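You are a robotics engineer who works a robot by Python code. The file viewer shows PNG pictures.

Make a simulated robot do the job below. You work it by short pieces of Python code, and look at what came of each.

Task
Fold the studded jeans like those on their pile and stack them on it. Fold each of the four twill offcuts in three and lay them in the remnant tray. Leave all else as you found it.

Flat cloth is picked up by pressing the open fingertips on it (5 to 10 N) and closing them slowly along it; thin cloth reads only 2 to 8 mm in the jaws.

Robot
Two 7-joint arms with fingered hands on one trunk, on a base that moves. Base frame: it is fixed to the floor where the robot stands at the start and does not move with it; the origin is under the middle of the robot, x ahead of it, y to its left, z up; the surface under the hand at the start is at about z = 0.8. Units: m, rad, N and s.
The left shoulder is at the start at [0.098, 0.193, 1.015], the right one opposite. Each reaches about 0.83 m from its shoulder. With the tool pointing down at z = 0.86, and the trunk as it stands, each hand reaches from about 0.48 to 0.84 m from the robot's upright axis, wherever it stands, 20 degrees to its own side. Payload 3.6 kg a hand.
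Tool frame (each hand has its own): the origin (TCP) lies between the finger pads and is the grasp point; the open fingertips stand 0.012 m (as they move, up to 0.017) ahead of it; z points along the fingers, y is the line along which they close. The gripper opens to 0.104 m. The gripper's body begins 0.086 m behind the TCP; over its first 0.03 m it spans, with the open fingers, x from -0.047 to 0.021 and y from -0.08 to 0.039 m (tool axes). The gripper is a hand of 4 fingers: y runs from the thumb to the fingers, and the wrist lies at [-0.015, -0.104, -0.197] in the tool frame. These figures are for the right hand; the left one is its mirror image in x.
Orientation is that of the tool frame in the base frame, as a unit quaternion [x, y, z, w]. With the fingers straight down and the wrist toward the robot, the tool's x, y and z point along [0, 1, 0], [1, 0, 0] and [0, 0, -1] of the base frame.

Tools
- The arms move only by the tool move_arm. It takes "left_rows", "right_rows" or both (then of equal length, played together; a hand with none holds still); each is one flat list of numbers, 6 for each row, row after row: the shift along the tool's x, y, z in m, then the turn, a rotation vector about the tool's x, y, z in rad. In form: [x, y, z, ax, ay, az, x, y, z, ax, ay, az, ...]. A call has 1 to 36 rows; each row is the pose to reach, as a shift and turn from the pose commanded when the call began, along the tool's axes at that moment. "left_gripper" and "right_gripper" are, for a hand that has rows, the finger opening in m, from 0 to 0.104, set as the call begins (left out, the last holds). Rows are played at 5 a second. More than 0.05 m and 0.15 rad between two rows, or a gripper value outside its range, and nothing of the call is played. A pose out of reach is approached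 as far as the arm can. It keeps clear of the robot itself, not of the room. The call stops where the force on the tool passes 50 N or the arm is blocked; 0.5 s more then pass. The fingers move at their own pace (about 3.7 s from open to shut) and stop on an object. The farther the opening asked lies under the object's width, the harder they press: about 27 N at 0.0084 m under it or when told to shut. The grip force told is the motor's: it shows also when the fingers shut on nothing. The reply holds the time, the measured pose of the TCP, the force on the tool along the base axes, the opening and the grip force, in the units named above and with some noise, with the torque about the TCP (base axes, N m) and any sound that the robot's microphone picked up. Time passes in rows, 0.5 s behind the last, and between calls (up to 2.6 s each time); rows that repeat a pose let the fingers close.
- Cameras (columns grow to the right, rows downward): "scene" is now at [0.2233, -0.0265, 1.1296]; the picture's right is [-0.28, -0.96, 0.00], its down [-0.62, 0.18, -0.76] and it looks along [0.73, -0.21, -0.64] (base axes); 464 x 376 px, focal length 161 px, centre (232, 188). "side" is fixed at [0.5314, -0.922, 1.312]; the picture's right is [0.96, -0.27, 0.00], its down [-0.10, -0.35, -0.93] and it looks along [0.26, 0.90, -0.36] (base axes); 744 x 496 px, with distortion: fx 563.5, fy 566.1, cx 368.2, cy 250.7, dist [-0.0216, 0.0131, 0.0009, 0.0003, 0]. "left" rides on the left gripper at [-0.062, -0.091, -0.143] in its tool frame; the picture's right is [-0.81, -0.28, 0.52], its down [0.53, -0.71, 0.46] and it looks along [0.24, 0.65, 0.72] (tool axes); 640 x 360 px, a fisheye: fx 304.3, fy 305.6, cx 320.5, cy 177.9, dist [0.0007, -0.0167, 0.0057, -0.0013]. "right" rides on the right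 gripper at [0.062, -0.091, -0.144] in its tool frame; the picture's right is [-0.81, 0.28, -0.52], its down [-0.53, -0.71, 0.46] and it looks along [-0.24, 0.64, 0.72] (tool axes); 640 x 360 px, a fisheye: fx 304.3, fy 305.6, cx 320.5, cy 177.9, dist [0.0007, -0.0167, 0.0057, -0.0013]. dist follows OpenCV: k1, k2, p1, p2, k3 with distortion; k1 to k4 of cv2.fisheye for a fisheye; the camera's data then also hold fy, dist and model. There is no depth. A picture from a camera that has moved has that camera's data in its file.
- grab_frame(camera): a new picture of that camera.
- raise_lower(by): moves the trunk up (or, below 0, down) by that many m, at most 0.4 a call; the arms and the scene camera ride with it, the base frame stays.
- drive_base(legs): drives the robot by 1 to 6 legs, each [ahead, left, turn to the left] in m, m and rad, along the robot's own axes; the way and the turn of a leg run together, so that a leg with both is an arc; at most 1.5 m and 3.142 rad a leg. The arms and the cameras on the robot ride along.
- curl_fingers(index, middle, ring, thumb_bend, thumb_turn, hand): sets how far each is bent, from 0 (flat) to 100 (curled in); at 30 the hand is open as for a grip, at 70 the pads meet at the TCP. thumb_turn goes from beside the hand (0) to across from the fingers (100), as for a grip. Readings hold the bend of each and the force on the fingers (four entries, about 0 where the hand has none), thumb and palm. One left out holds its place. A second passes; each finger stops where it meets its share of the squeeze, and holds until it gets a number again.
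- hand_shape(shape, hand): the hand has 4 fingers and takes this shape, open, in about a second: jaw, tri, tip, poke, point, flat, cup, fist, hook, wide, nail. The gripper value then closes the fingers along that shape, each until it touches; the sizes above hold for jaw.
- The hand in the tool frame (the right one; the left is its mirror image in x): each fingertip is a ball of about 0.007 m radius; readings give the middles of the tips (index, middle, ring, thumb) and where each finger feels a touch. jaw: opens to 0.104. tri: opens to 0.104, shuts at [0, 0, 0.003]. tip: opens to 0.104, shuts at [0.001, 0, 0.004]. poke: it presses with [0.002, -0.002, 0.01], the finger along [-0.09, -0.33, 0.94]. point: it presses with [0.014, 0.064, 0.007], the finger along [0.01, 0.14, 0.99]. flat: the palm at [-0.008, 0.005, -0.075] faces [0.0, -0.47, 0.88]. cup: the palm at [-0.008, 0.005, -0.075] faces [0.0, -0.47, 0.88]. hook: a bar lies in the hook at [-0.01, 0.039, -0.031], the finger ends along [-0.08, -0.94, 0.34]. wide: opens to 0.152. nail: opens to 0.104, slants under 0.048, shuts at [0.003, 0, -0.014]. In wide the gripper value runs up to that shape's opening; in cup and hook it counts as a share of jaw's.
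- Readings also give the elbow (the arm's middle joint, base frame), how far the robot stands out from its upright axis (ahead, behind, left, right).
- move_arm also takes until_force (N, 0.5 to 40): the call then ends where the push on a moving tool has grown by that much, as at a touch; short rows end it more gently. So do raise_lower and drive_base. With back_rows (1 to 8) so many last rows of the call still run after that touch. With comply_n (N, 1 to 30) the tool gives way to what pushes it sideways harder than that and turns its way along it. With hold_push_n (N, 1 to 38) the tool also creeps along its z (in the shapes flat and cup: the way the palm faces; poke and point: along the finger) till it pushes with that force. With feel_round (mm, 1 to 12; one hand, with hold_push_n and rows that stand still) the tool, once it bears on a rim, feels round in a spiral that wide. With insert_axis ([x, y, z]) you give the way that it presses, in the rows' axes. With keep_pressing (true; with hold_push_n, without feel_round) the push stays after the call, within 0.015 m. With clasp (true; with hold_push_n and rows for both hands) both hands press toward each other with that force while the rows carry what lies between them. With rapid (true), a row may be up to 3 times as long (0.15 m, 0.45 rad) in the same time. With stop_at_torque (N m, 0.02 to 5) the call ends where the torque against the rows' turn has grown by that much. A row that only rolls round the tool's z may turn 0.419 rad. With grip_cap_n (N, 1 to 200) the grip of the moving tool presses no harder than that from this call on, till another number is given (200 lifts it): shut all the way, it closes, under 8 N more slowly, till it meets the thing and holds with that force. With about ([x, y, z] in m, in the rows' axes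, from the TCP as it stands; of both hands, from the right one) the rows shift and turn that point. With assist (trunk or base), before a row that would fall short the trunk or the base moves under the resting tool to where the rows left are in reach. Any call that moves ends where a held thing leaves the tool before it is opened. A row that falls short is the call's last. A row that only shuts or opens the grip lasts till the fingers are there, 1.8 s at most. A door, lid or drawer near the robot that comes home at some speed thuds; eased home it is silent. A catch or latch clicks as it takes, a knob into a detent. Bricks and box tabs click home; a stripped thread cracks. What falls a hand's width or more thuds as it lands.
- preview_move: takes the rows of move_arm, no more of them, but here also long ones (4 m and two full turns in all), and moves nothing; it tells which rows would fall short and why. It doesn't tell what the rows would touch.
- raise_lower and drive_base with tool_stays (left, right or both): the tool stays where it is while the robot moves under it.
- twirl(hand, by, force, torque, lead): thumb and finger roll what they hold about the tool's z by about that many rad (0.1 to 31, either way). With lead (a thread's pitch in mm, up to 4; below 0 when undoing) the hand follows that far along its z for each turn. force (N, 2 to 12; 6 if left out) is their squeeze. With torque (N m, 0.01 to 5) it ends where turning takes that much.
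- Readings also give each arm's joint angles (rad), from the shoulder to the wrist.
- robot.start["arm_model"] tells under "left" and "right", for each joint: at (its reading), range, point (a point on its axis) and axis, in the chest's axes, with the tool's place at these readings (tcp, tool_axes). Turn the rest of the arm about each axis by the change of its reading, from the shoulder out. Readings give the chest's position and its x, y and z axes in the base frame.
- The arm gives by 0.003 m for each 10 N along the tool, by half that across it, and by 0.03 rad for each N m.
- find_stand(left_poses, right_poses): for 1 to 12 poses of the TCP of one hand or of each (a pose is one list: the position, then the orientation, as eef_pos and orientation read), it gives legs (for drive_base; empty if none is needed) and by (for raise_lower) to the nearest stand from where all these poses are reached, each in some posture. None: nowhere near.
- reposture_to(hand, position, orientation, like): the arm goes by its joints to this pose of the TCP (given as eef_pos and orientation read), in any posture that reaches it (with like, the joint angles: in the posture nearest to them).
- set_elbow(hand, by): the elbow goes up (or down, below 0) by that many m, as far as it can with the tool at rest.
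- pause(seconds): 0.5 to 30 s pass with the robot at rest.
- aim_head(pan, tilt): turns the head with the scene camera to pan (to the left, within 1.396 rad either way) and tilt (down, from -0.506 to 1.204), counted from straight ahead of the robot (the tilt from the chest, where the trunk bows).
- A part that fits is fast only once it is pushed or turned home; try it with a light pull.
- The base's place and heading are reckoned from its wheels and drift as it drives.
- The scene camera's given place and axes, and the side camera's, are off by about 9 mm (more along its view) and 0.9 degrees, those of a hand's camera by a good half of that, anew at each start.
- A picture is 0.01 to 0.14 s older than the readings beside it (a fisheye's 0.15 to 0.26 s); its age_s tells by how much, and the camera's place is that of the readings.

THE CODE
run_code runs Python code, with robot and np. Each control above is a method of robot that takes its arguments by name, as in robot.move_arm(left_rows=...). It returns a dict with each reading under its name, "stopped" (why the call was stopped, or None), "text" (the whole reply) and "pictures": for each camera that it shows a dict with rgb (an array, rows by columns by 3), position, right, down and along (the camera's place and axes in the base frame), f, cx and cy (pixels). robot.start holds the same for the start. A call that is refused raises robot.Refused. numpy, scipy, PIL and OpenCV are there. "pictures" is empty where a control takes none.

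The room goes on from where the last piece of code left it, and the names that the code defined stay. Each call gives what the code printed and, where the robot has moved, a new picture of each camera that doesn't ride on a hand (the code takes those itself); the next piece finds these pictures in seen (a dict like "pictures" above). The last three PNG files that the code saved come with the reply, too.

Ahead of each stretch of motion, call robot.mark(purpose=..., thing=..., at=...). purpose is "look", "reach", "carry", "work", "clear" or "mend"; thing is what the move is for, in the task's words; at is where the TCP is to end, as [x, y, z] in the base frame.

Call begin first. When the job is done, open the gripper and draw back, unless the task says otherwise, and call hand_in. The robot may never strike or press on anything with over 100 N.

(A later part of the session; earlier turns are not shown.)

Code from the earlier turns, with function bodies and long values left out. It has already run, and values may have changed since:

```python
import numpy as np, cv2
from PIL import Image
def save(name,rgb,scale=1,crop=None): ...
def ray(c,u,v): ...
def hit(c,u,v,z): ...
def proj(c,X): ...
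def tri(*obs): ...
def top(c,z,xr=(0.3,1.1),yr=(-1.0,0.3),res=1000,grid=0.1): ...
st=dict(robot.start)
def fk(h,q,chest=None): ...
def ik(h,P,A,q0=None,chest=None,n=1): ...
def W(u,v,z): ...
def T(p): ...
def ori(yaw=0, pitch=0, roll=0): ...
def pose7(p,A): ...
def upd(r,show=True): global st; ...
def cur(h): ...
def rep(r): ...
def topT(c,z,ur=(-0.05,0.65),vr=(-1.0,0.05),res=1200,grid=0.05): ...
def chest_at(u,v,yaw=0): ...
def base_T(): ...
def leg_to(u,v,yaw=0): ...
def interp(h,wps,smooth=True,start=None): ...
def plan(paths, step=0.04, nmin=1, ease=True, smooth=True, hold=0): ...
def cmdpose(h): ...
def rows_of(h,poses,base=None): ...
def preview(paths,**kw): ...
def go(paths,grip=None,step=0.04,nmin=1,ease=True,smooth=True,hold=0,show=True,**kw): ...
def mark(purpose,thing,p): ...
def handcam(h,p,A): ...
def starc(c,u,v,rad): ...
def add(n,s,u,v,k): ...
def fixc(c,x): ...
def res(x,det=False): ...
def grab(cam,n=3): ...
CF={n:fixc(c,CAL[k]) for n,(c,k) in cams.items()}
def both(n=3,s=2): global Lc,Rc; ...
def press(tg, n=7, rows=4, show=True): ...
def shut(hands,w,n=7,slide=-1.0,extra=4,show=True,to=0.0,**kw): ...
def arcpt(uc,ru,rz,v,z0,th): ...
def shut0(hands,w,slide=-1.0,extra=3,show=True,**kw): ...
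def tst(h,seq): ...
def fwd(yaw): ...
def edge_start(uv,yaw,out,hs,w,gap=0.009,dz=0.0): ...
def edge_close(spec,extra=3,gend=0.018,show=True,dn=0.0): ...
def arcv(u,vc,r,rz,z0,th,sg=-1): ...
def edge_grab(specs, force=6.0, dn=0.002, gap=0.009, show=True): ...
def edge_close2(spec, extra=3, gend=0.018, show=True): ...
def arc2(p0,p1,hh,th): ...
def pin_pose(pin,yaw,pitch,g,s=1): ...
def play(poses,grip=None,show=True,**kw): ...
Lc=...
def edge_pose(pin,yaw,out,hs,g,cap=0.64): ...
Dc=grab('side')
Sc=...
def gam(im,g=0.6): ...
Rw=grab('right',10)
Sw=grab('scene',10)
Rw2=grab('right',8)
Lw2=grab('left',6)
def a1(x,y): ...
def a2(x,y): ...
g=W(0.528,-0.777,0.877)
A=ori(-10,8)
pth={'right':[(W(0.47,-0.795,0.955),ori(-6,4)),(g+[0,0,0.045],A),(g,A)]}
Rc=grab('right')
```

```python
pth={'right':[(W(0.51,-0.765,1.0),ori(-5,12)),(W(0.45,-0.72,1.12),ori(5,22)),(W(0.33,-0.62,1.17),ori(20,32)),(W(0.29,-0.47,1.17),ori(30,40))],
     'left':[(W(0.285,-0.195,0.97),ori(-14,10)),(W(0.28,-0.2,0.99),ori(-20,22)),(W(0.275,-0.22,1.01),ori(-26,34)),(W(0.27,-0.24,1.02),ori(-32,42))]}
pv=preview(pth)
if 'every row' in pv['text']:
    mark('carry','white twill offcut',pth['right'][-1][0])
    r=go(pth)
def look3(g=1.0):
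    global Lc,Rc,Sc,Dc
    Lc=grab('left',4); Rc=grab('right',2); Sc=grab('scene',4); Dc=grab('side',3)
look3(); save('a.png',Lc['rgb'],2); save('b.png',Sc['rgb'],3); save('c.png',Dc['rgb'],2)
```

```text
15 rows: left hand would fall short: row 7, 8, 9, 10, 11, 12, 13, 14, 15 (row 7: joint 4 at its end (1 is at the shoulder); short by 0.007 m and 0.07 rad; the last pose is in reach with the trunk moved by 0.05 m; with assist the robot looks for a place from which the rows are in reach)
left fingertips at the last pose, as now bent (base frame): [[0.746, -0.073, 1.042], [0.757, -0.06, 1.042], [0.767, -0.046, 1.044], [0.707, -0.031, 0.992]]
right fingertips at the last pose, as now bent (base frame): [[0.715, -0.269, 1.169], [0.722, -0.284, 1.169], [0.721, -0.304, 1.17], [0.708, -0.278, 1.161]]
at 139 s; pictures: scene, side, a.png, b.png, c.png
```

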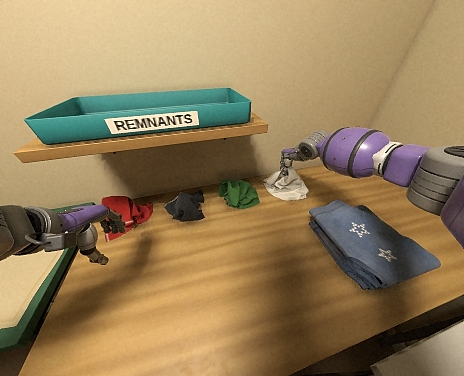

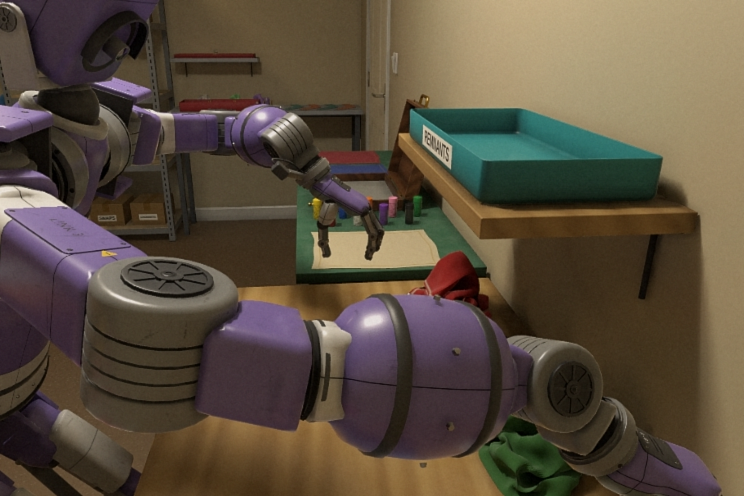

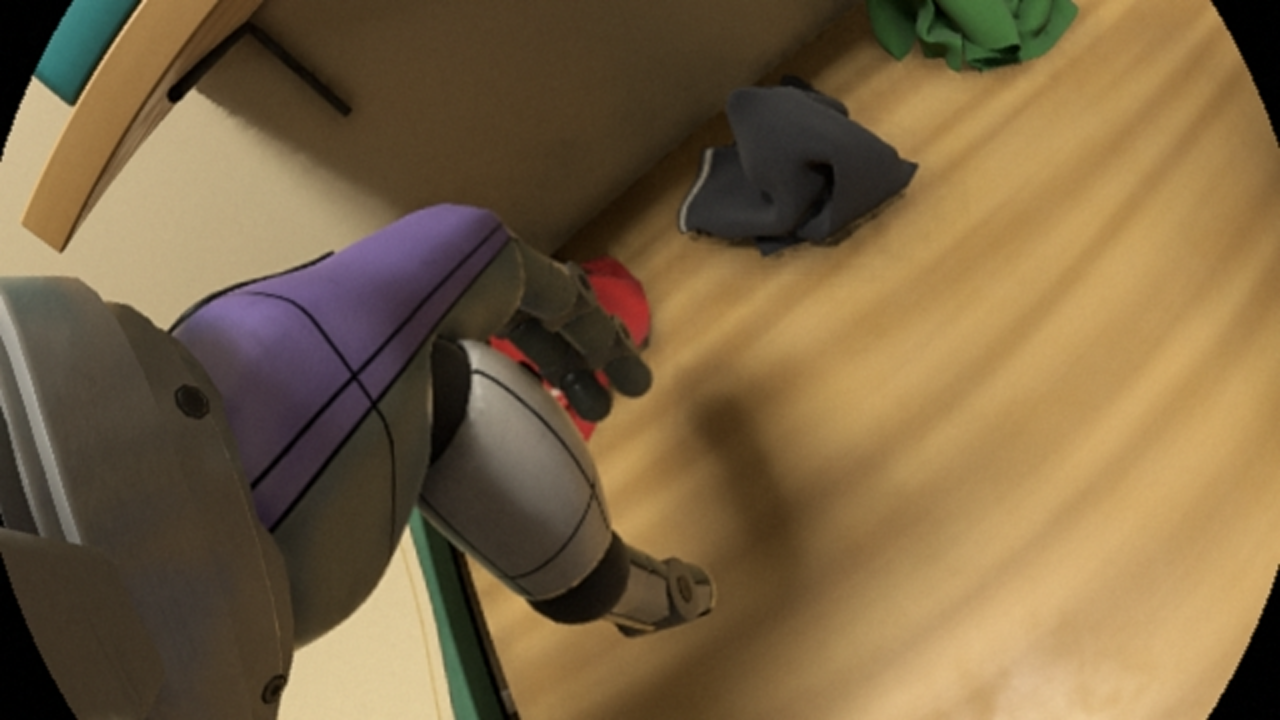

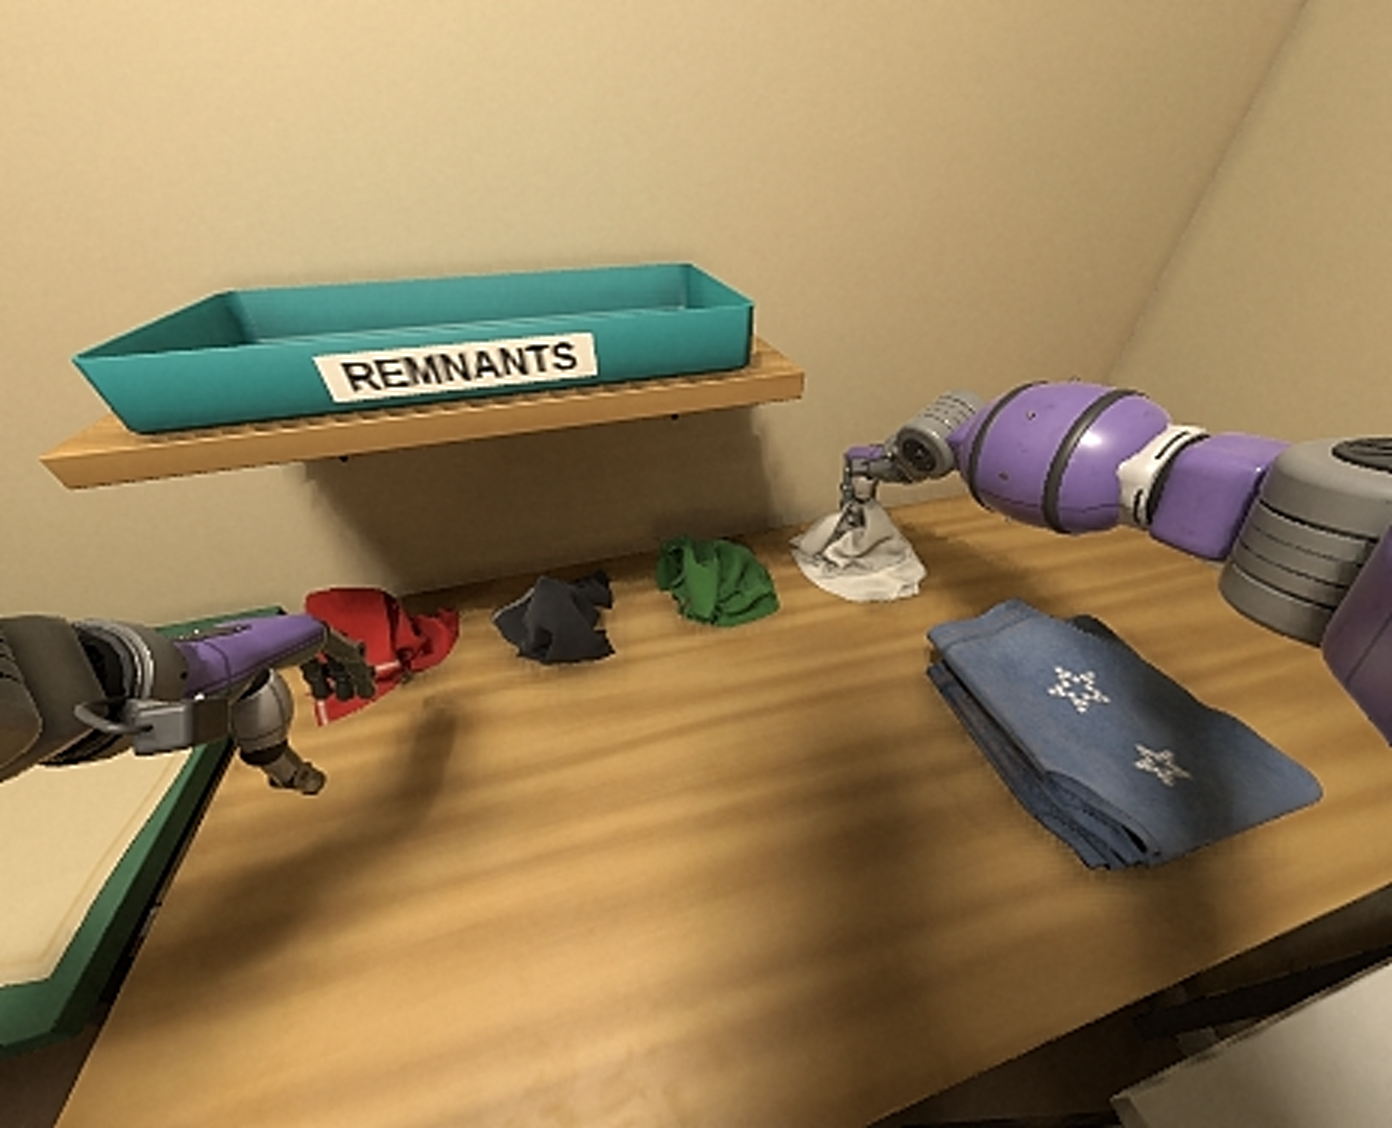

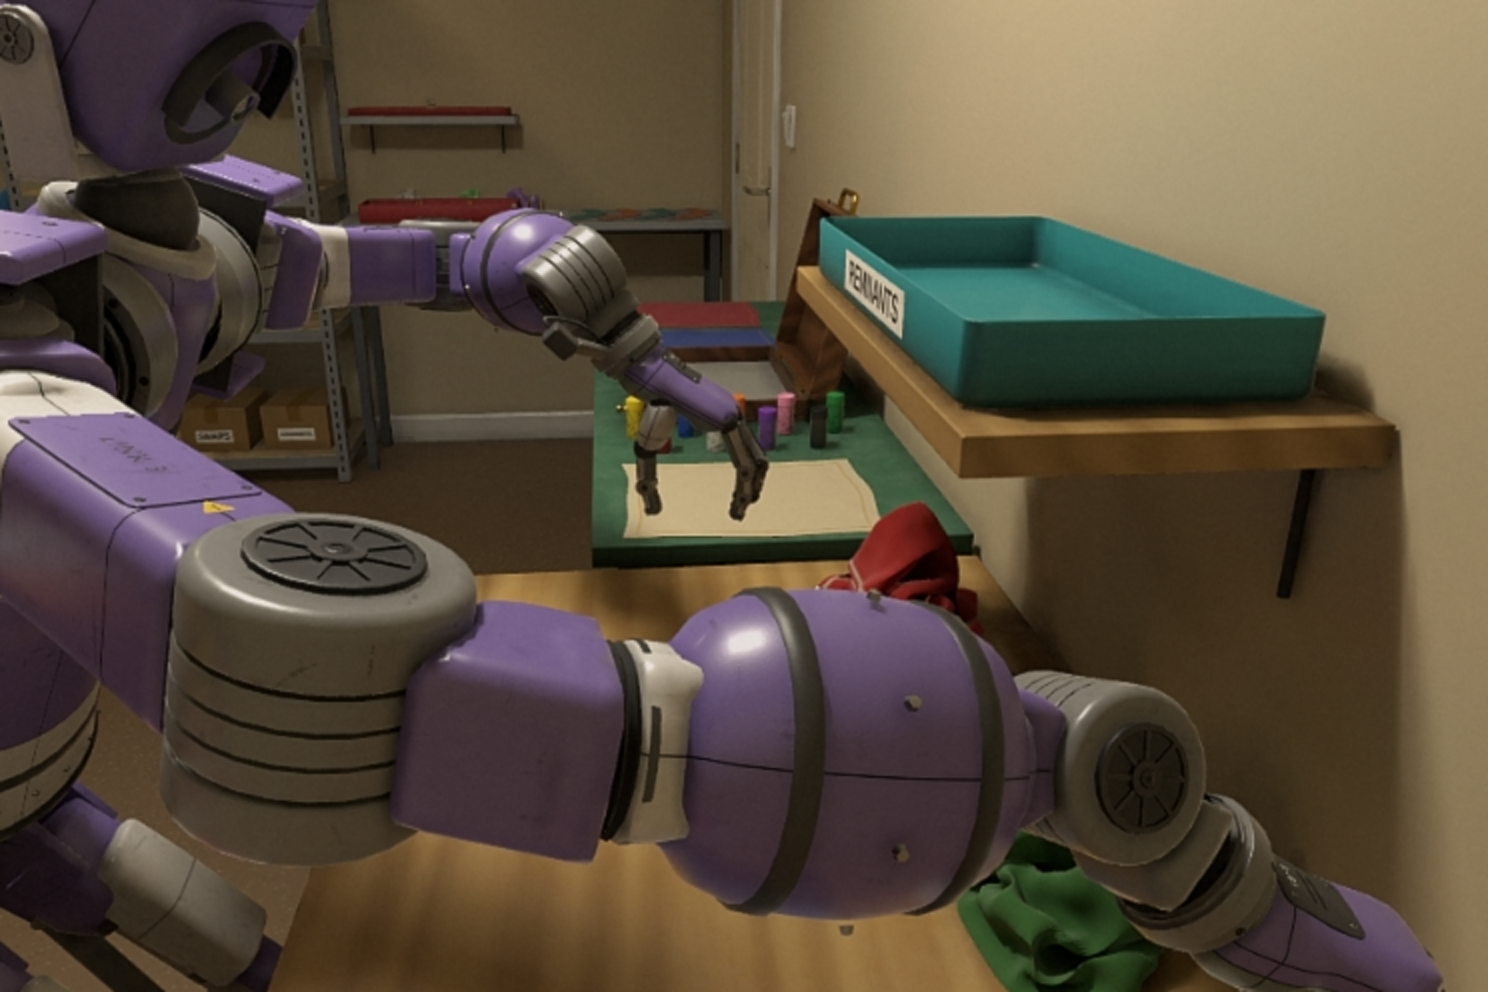

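```python
mark('carry','white twill offcut',W(0.29,-0.47,1.2))
r=upd(robot.raise_lower(by=0.08)); print(st['chest position'],st['chest axes'])
pth={'right':[(W(0.50,-0.76,1.04),ori(-3,14)),(W(0.44,-0.72,1.14),ori(5,22)),(W(0.33,-0.62,1.19),ori(20,32)),(W(0.30,-0.47,1.19),ori(30,40))],
     'left':[(W(0.29,-0.195,1.025),ori(-18,10)),(W(0.29,-0.2,1.02),ori(-26,20)),(W(0.29,-0.21,1.015),ori(-34,30)),(W(0.29,-0.22,1.01),ori(-42,38))]}
pv=preview(pth)
if 'every row' in pv['text']:
    r=go(pth)
    look3(); save('a.png',Lc['rgb'],2); save('b.png',Sc['rgb'],3); save('c.png',Dc['rgb'],2)
```

```text
t 141.0 stopped: None
  left uvz [ 0.289 -0.192  1.026] F [-0.3, 0.3, 0.2] w 0.0589 g 0.1 q [1.18, 0.97, -0.79, 2.23, 0.84, -1.48, 0.83] elb [0.03 0.07 1.13]
  right uvz [ 0.527 -0.777  0.955] F [0.1, 0.3, -0.2] w 0.0 g 26.9 q [1.41, 0.68, -0.8, 0.84, 0.84, -0.84, 0.23] elb [ 0.11 -0.74  1.14]
[0.2968, -0.111, 1.2547] [[0.9287, -0.1481, -0.3399], [0.1575, 0.9875, 0.0001], [0.3357, -0.0537, 0.9404]]
14 rows: every row is in reach
left fingertips at the last pose, as now bent (base frame): [[0.766, -0.06, 1.032], [0.779, -0.049, 1.032], [0.791, -0.037, 1.034], [0.733, -0.01, 0.986]]
right fingertips at the last pose, as now bent (base frame): [[0.725, -0.271, 1.191], [0.732, -0.287, 1.191], [0.731, -0.306, 1.193], [0.718, -0.28, 1.184]]
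t 144.3 stopped: None
  left uvz [ 0.29  -0.219  1.012] F [-1.3, 2.2, 0.3] w 0.0589 g 0.2 q [0.75, 1.28, -0.8, 2.18, 0.59, -0.13, 0.56] elb [-0.07  0.11  1.16]
  right uvz [ 0.301 -0.469  1.193] F [-0.1, -0.3, -0.2] w 0.0 g 27.1 q [1.19, 1.03, -0.62, 2.46, 0.66, -0.99, 0.82] elb [ 0.02 -0.82  1.15]
   ["left joints allow a turn about the tool's z of: [0.0, -1.92]", "right joints allow a turn about the tool's z of: [0.175, -4.014]"]
  err right [0.0009 0.0009 0.0027] 0.007
  err left [0.0001 0.0005 0.0017] 0.006
at 145 s; pictures: scene, side, a.png, b.png, c.png
```

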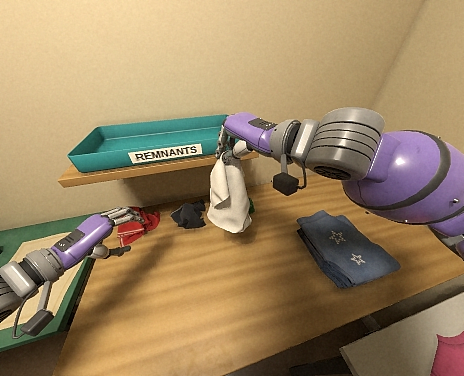

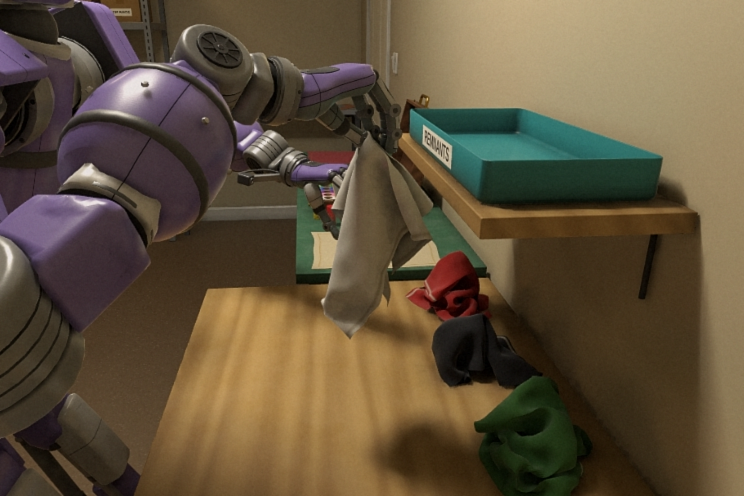

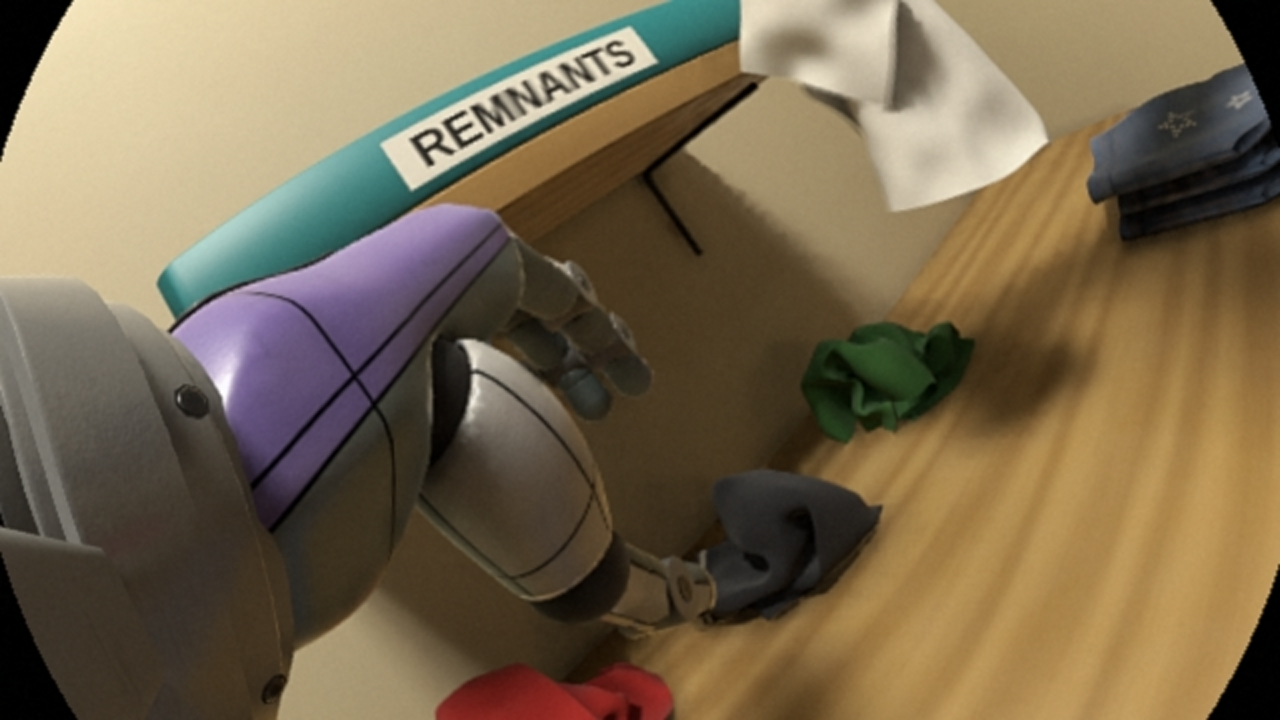

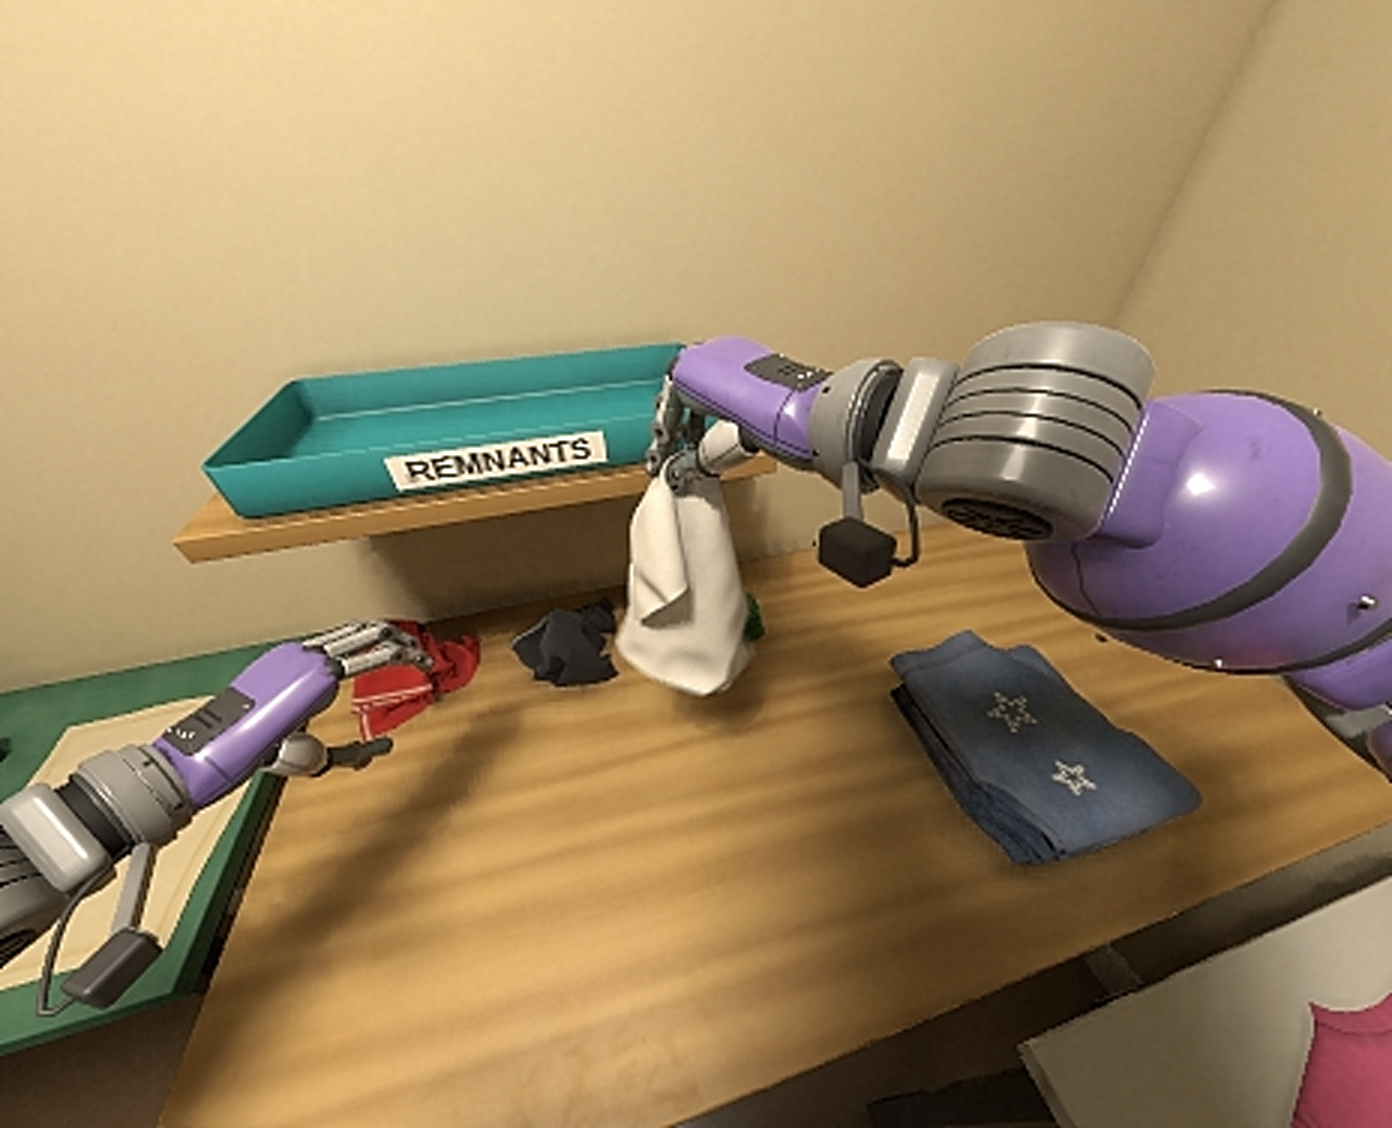

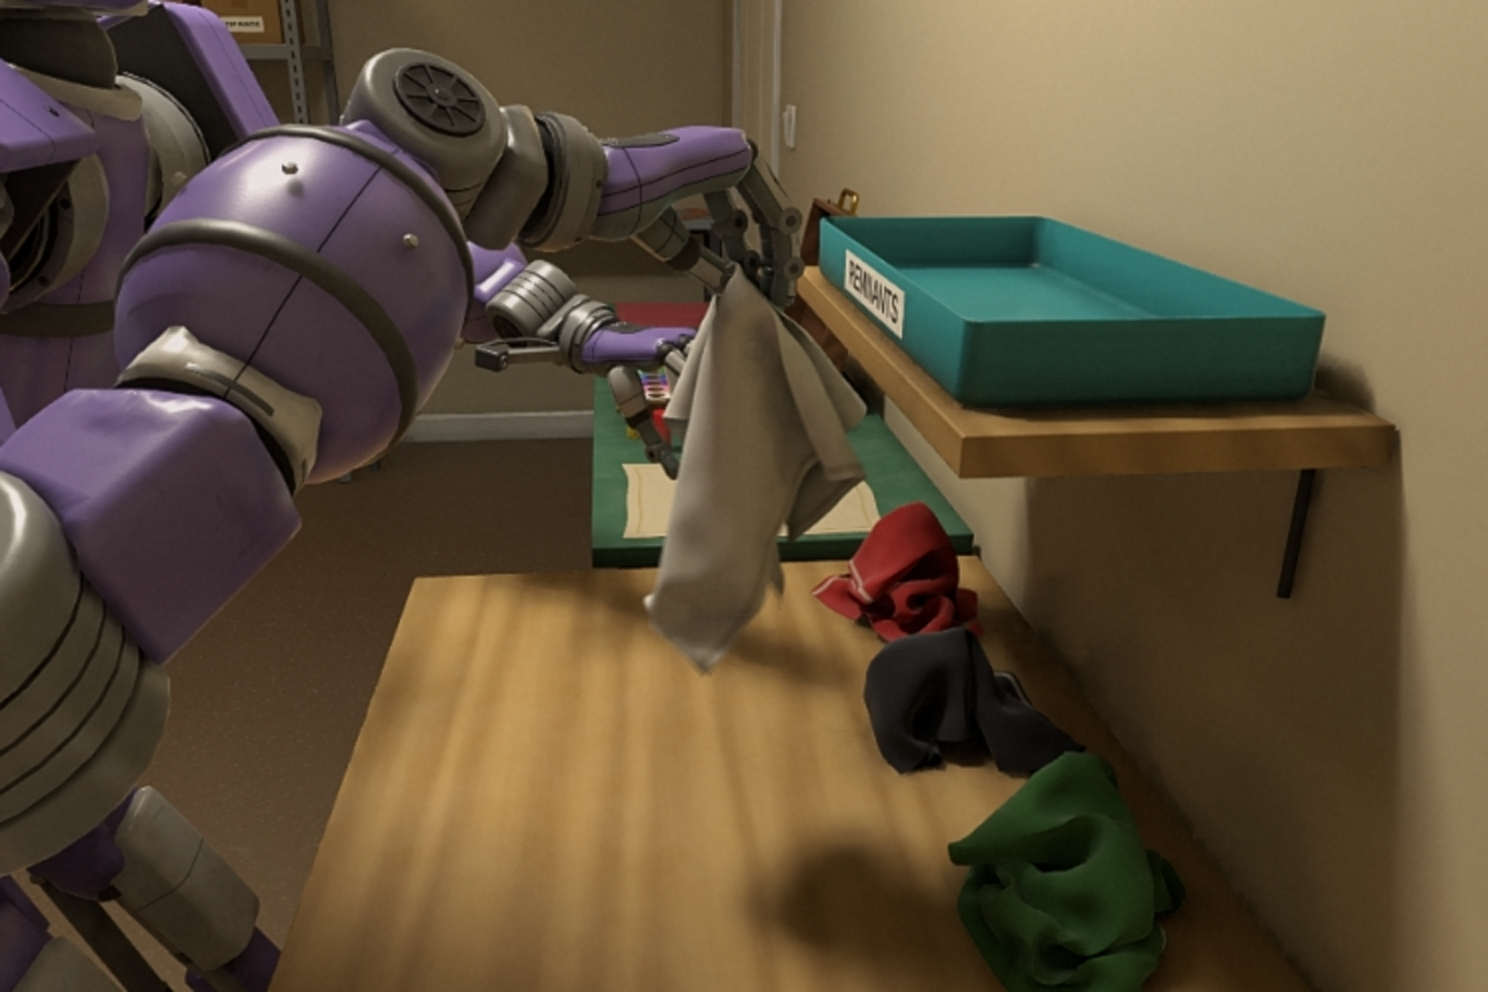

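```python
look3(); save('a.png',Lc['rgb'],5,(340,0,580,140)); save('b.png',Sc['rgb'],8,(185,135,275,245)); save('c.png',gam(Dc['rgb'],0.7),5,(300,120,460,350))
```

```text
at 148 s; pictures: a.png, b.png, c.png
```

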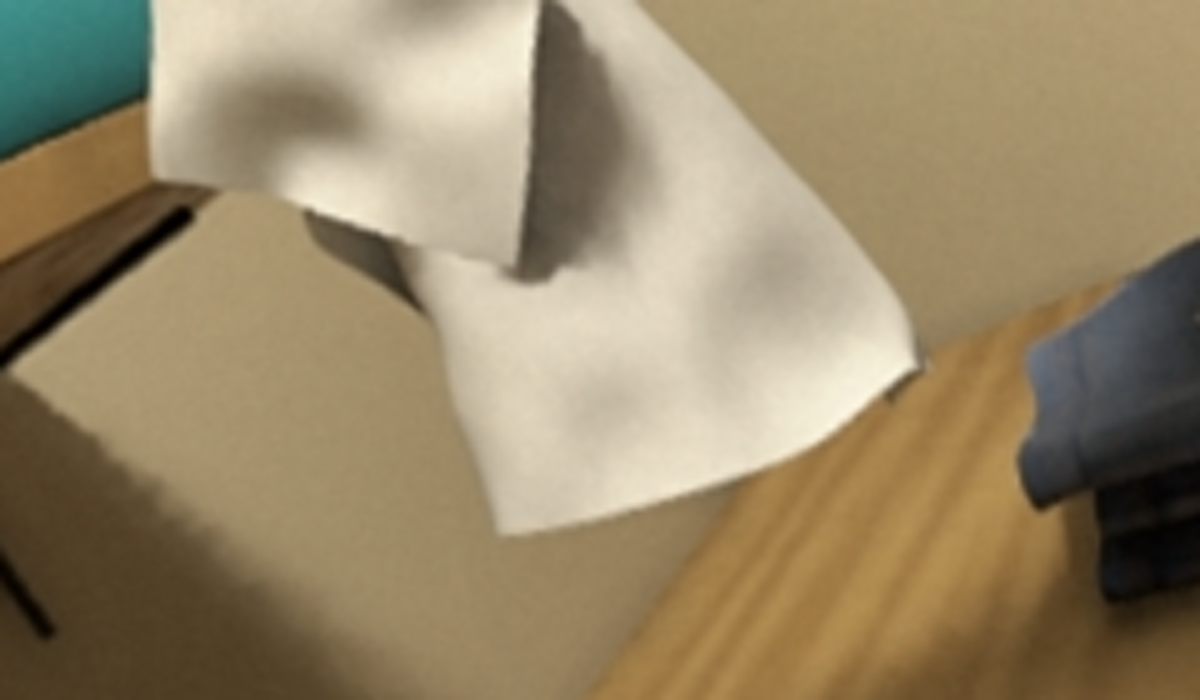

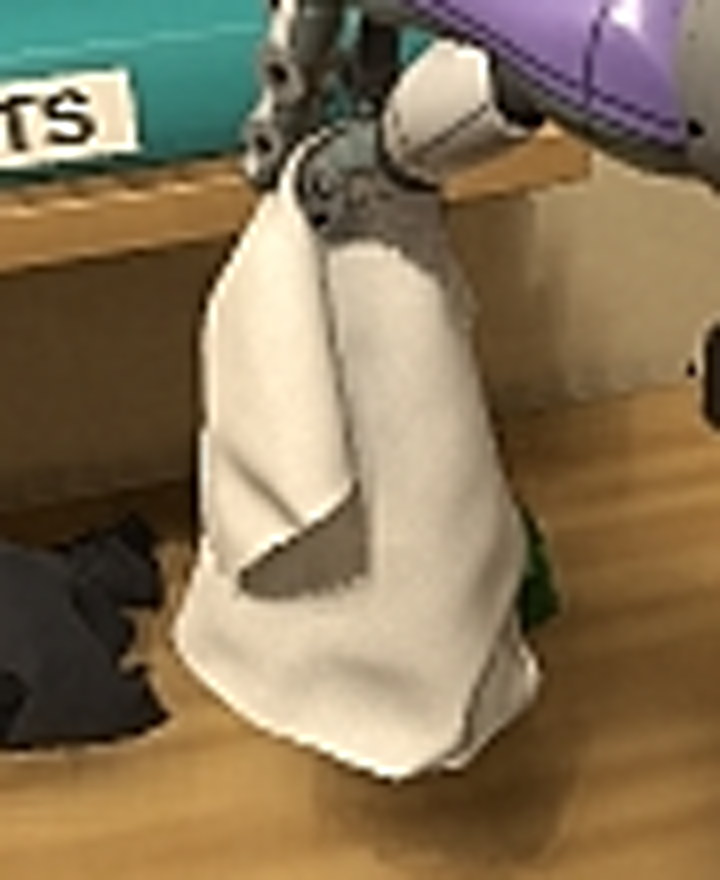

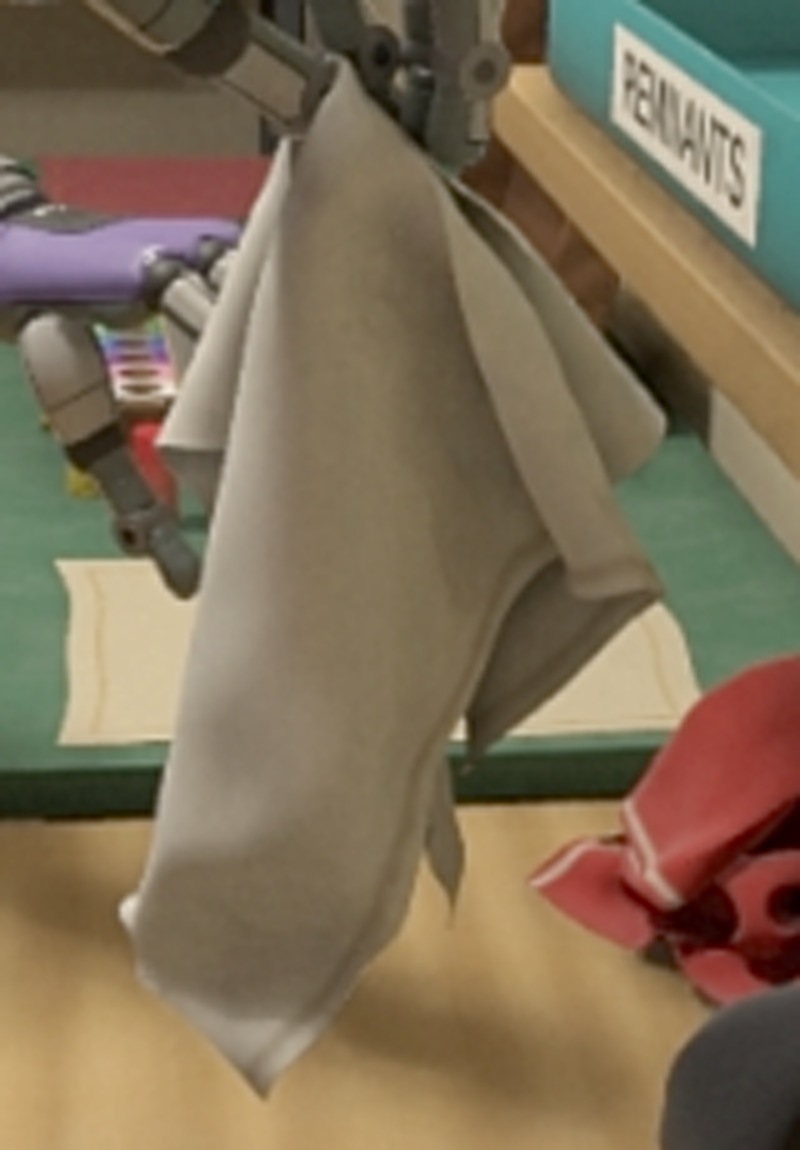

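```python
save('a.png',Rc['rgb'],2)
```

```text
at 148 s; pictures: a.png
```

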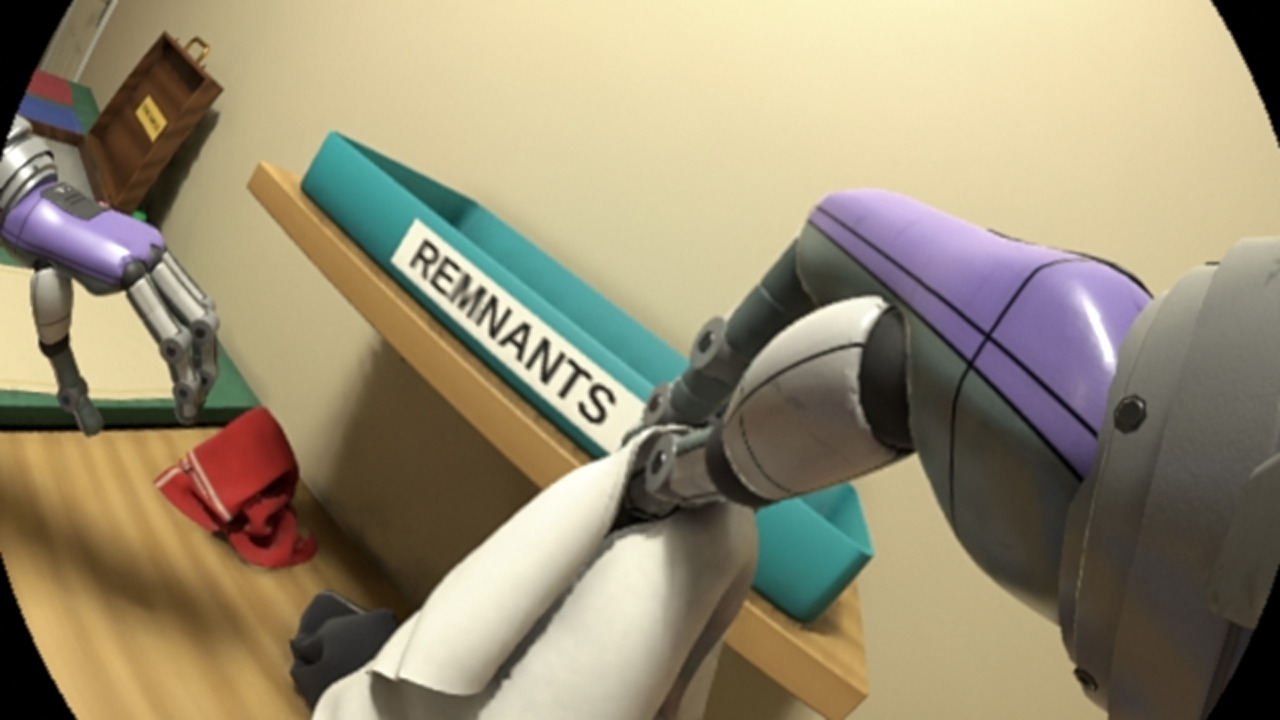

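```python
l=lambda x,y:(Lc,340+x/5,y/5); s=lambda x,y:(Sc,185+x/8,135+y/8); d=lambda x,y:(Dc,300+x/5,120+y/5)
for n,o in [('C1',[l(500,533),d(452,922),s(178,635)]),('C3',[l(518,265),s(240,578),(Rc,370/2,672/2)]),('bend',[l(918,368),s(398,778),d(122,915)]),('C2',[d(265,1100),s(537,680)]),('C2',[d(265,1100),l(890,398)]),('C4',[d(470,770),l(312,225)])]:
    X,e=tri(*o); print(n,T(X).round(3),e, round(np.linalg.norm(X-cur('right')[0]),3))
print('tray')
for n,o in [('FL',[(Sc,203/3,466/3),(Dc,820/2,219/2)]),('BL',[(Sc,293/3,381/3),(Dc,1040/2,217/2)]),('BL floor',[(Sc,315/3,418/3),(Dc,1037/2,263/2)]),('BR',[(Sw,0,0)])][:3]:
    X,e=tri(*o); print(n,T(X).round(3),e)
for u,v in((820,219),(1040,217),(966,322),(1324,316)): print(T(hit(Dc,u/2,v/2,1.185)).round(3))
```

```text
C1 [ 0.33 -0.43  0.98] [0.0213, 0.0212, 0.0149] 0.218
C3 [ 0.288 -0.434  1.05 ] [0.001, 0.0048, 0.004] 0.147
bend [ 0.238 -0.478  0.988] [0.0017, 0.0021, 0.0018] 0.215
C2 [ 0.271 -0.544  0.971] [0.0019, 0.0019] 0.236
C2 [ 0.27  -0.542  0.969] [0.0002, 0.0002] 0.238
C4 [ 0.34  -0.477  1.054] [0.0307, 0.0307] 0.144
tray
FL [ 0.411 -0.127  1.184] [0.001, 0.001]
BL [ 0.614 -0.126  1.182] [0.0003, 0.0003]
BL floor [ 0.614 -0.127  1.14 ] [0.0008, 0.0008]
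[ 0.408 -0.143  1.185]
[ 0.605 -0.147  1.185]
[ 0.407 -0.563  1.185]
[ 0.606 -0.567  1.185]
at 148 s; pictures: none, as the robot has not moved
```

```python
for n,o in [('C1 ls',[l(500,533),s(178,635)]),('C1 ld',[l(500,533),d(452,922)]),('C1 sd',[s(178,635),d(452,922)]),('flapL',[l(155,178),s(203,435)]),('flapL d',[l(155,178),d(660,430)]),('flapR',[s(355,480),d(160,447),(Rc,480/2,692/2)])]:
    X,e=tri(*o); print(n,T(X).round(3),e, round(np.linalg.norm(X-cur('right')[0]),3))
def epi(c,o,rng=(0.2,1.0)):
    p,dd=ray(*o); return proj(c,p+dd*np.linspace(*rng,40)[:,None])
def show(name,c,crop,sc,lines=(),pts=(),g=1.0):
    x0,y0,x1,y1=crop; im=cv2.resize(gam(c['rgb'],g)[y0:y1,x0:x1],None,fx=sc,fy=sc,interpolation=cv2.INTER_CUBIC).copy()
    cols=[(255,0,0),(0,255,255),(255,0,255),(0,0,255),(0,255,0)]
    for i,ln in enumerate(lines):
        q=(ln-[x0,y0])*sc; q=q[(np.abs(q)<4000).all(1)]; cv2.polylines(im,[q.astype(np.int32)],False,cols[i%5],1,cv2.LINE_AA)
    for i,p in enumerate(pts):
        q=(proj(c,p)-[x0,y0])*sc; cv2.circle(im,(int(q[0]),int(q[1])),5,cols[i%5],1,cv2.LINE_AA)
    Image.fromarray(im).save(name)
show('c.png',Dc,(300,120,460,350),5,[epi(Dc,l(500,533),(0.2,0.6)),epi(Dc,s(178,635),(0.3,0.7)),epi(Dc,l(518,265),(0.2,0.6))],g=0.7)
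show('a.png',Lc,(340,0,580,140),5,[epi(Lc,d(452,922),(0.5,1.0)),epi(Lc,d(470,770),(0.5,1.0)),epi(Lc,s(178,635),(0.3,0.7))])
```

```text
C1 ls [ 0.31  -0.413  1.004] [0.0041, 0.0041] 0.197
C1 ld [ 0.336 -0.46   0.984] [0.0147, 0.0147] 0.212
C1 sd [ 0.34  -0.417  0.955] [0.0068, 0.0068] 0.247
flapL [ 0.33  -0.424  1.094] [0.0181, 0.0181] 0.112
flapL d [ 0.379 -0.462  1.11 ] [0.0026, 0.0026] 0.114
flapR [ 0.255 -0.472  1.113] [0.0034, 0.0044, 0.0067] 0.092
at 148 s; pictures: c.png, a.png
```

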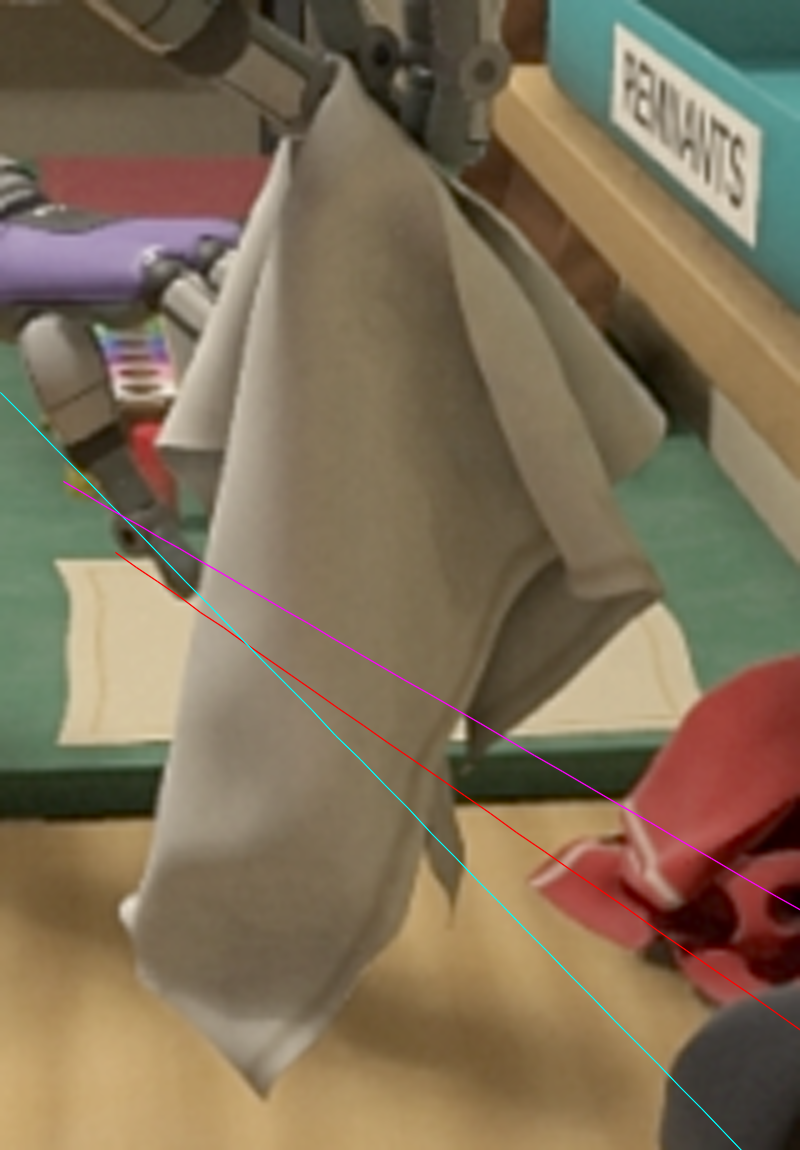

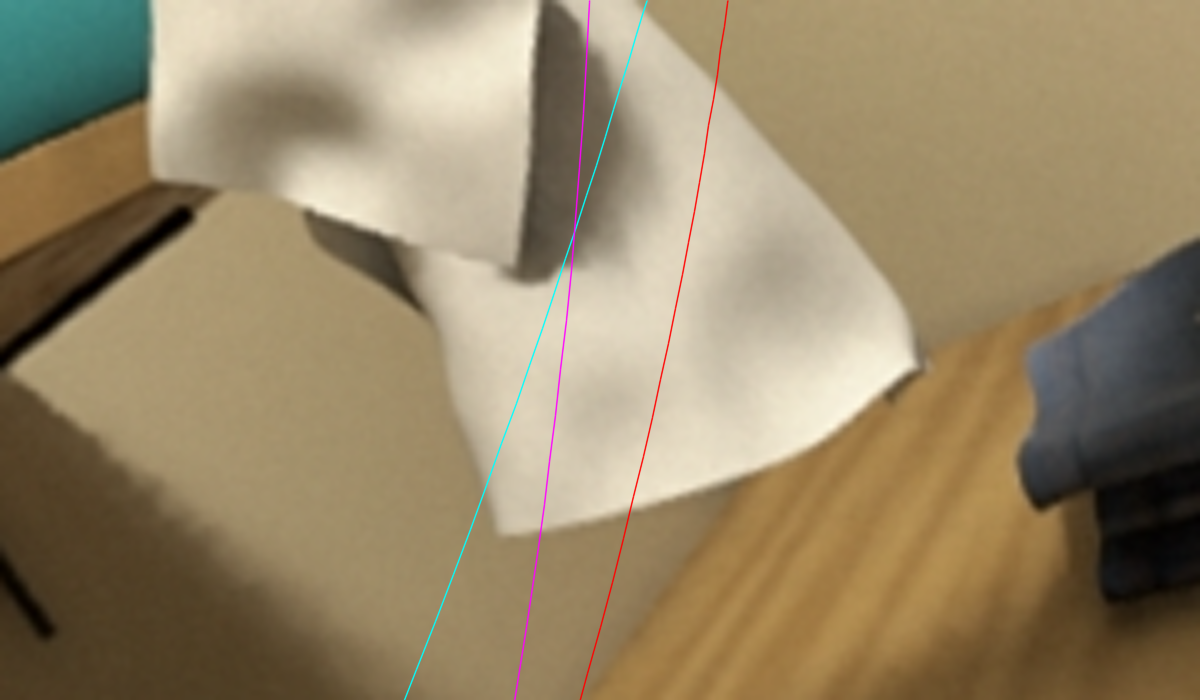

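```python
Lo=Lc; look3()
print(np.abs(Lo['rgb'].astype(int)-Lc['rgb']).mean())
show('a.png',Lc,(340,0,580,140),5); show('b.png',Sc,(185,135,275,245),8); show('c.png',Dc,(300,120,460,350),5,g=0.7)
```

```text
1.3405454282407407
at 152 s; pictures: a.png, b.png, c.png
```

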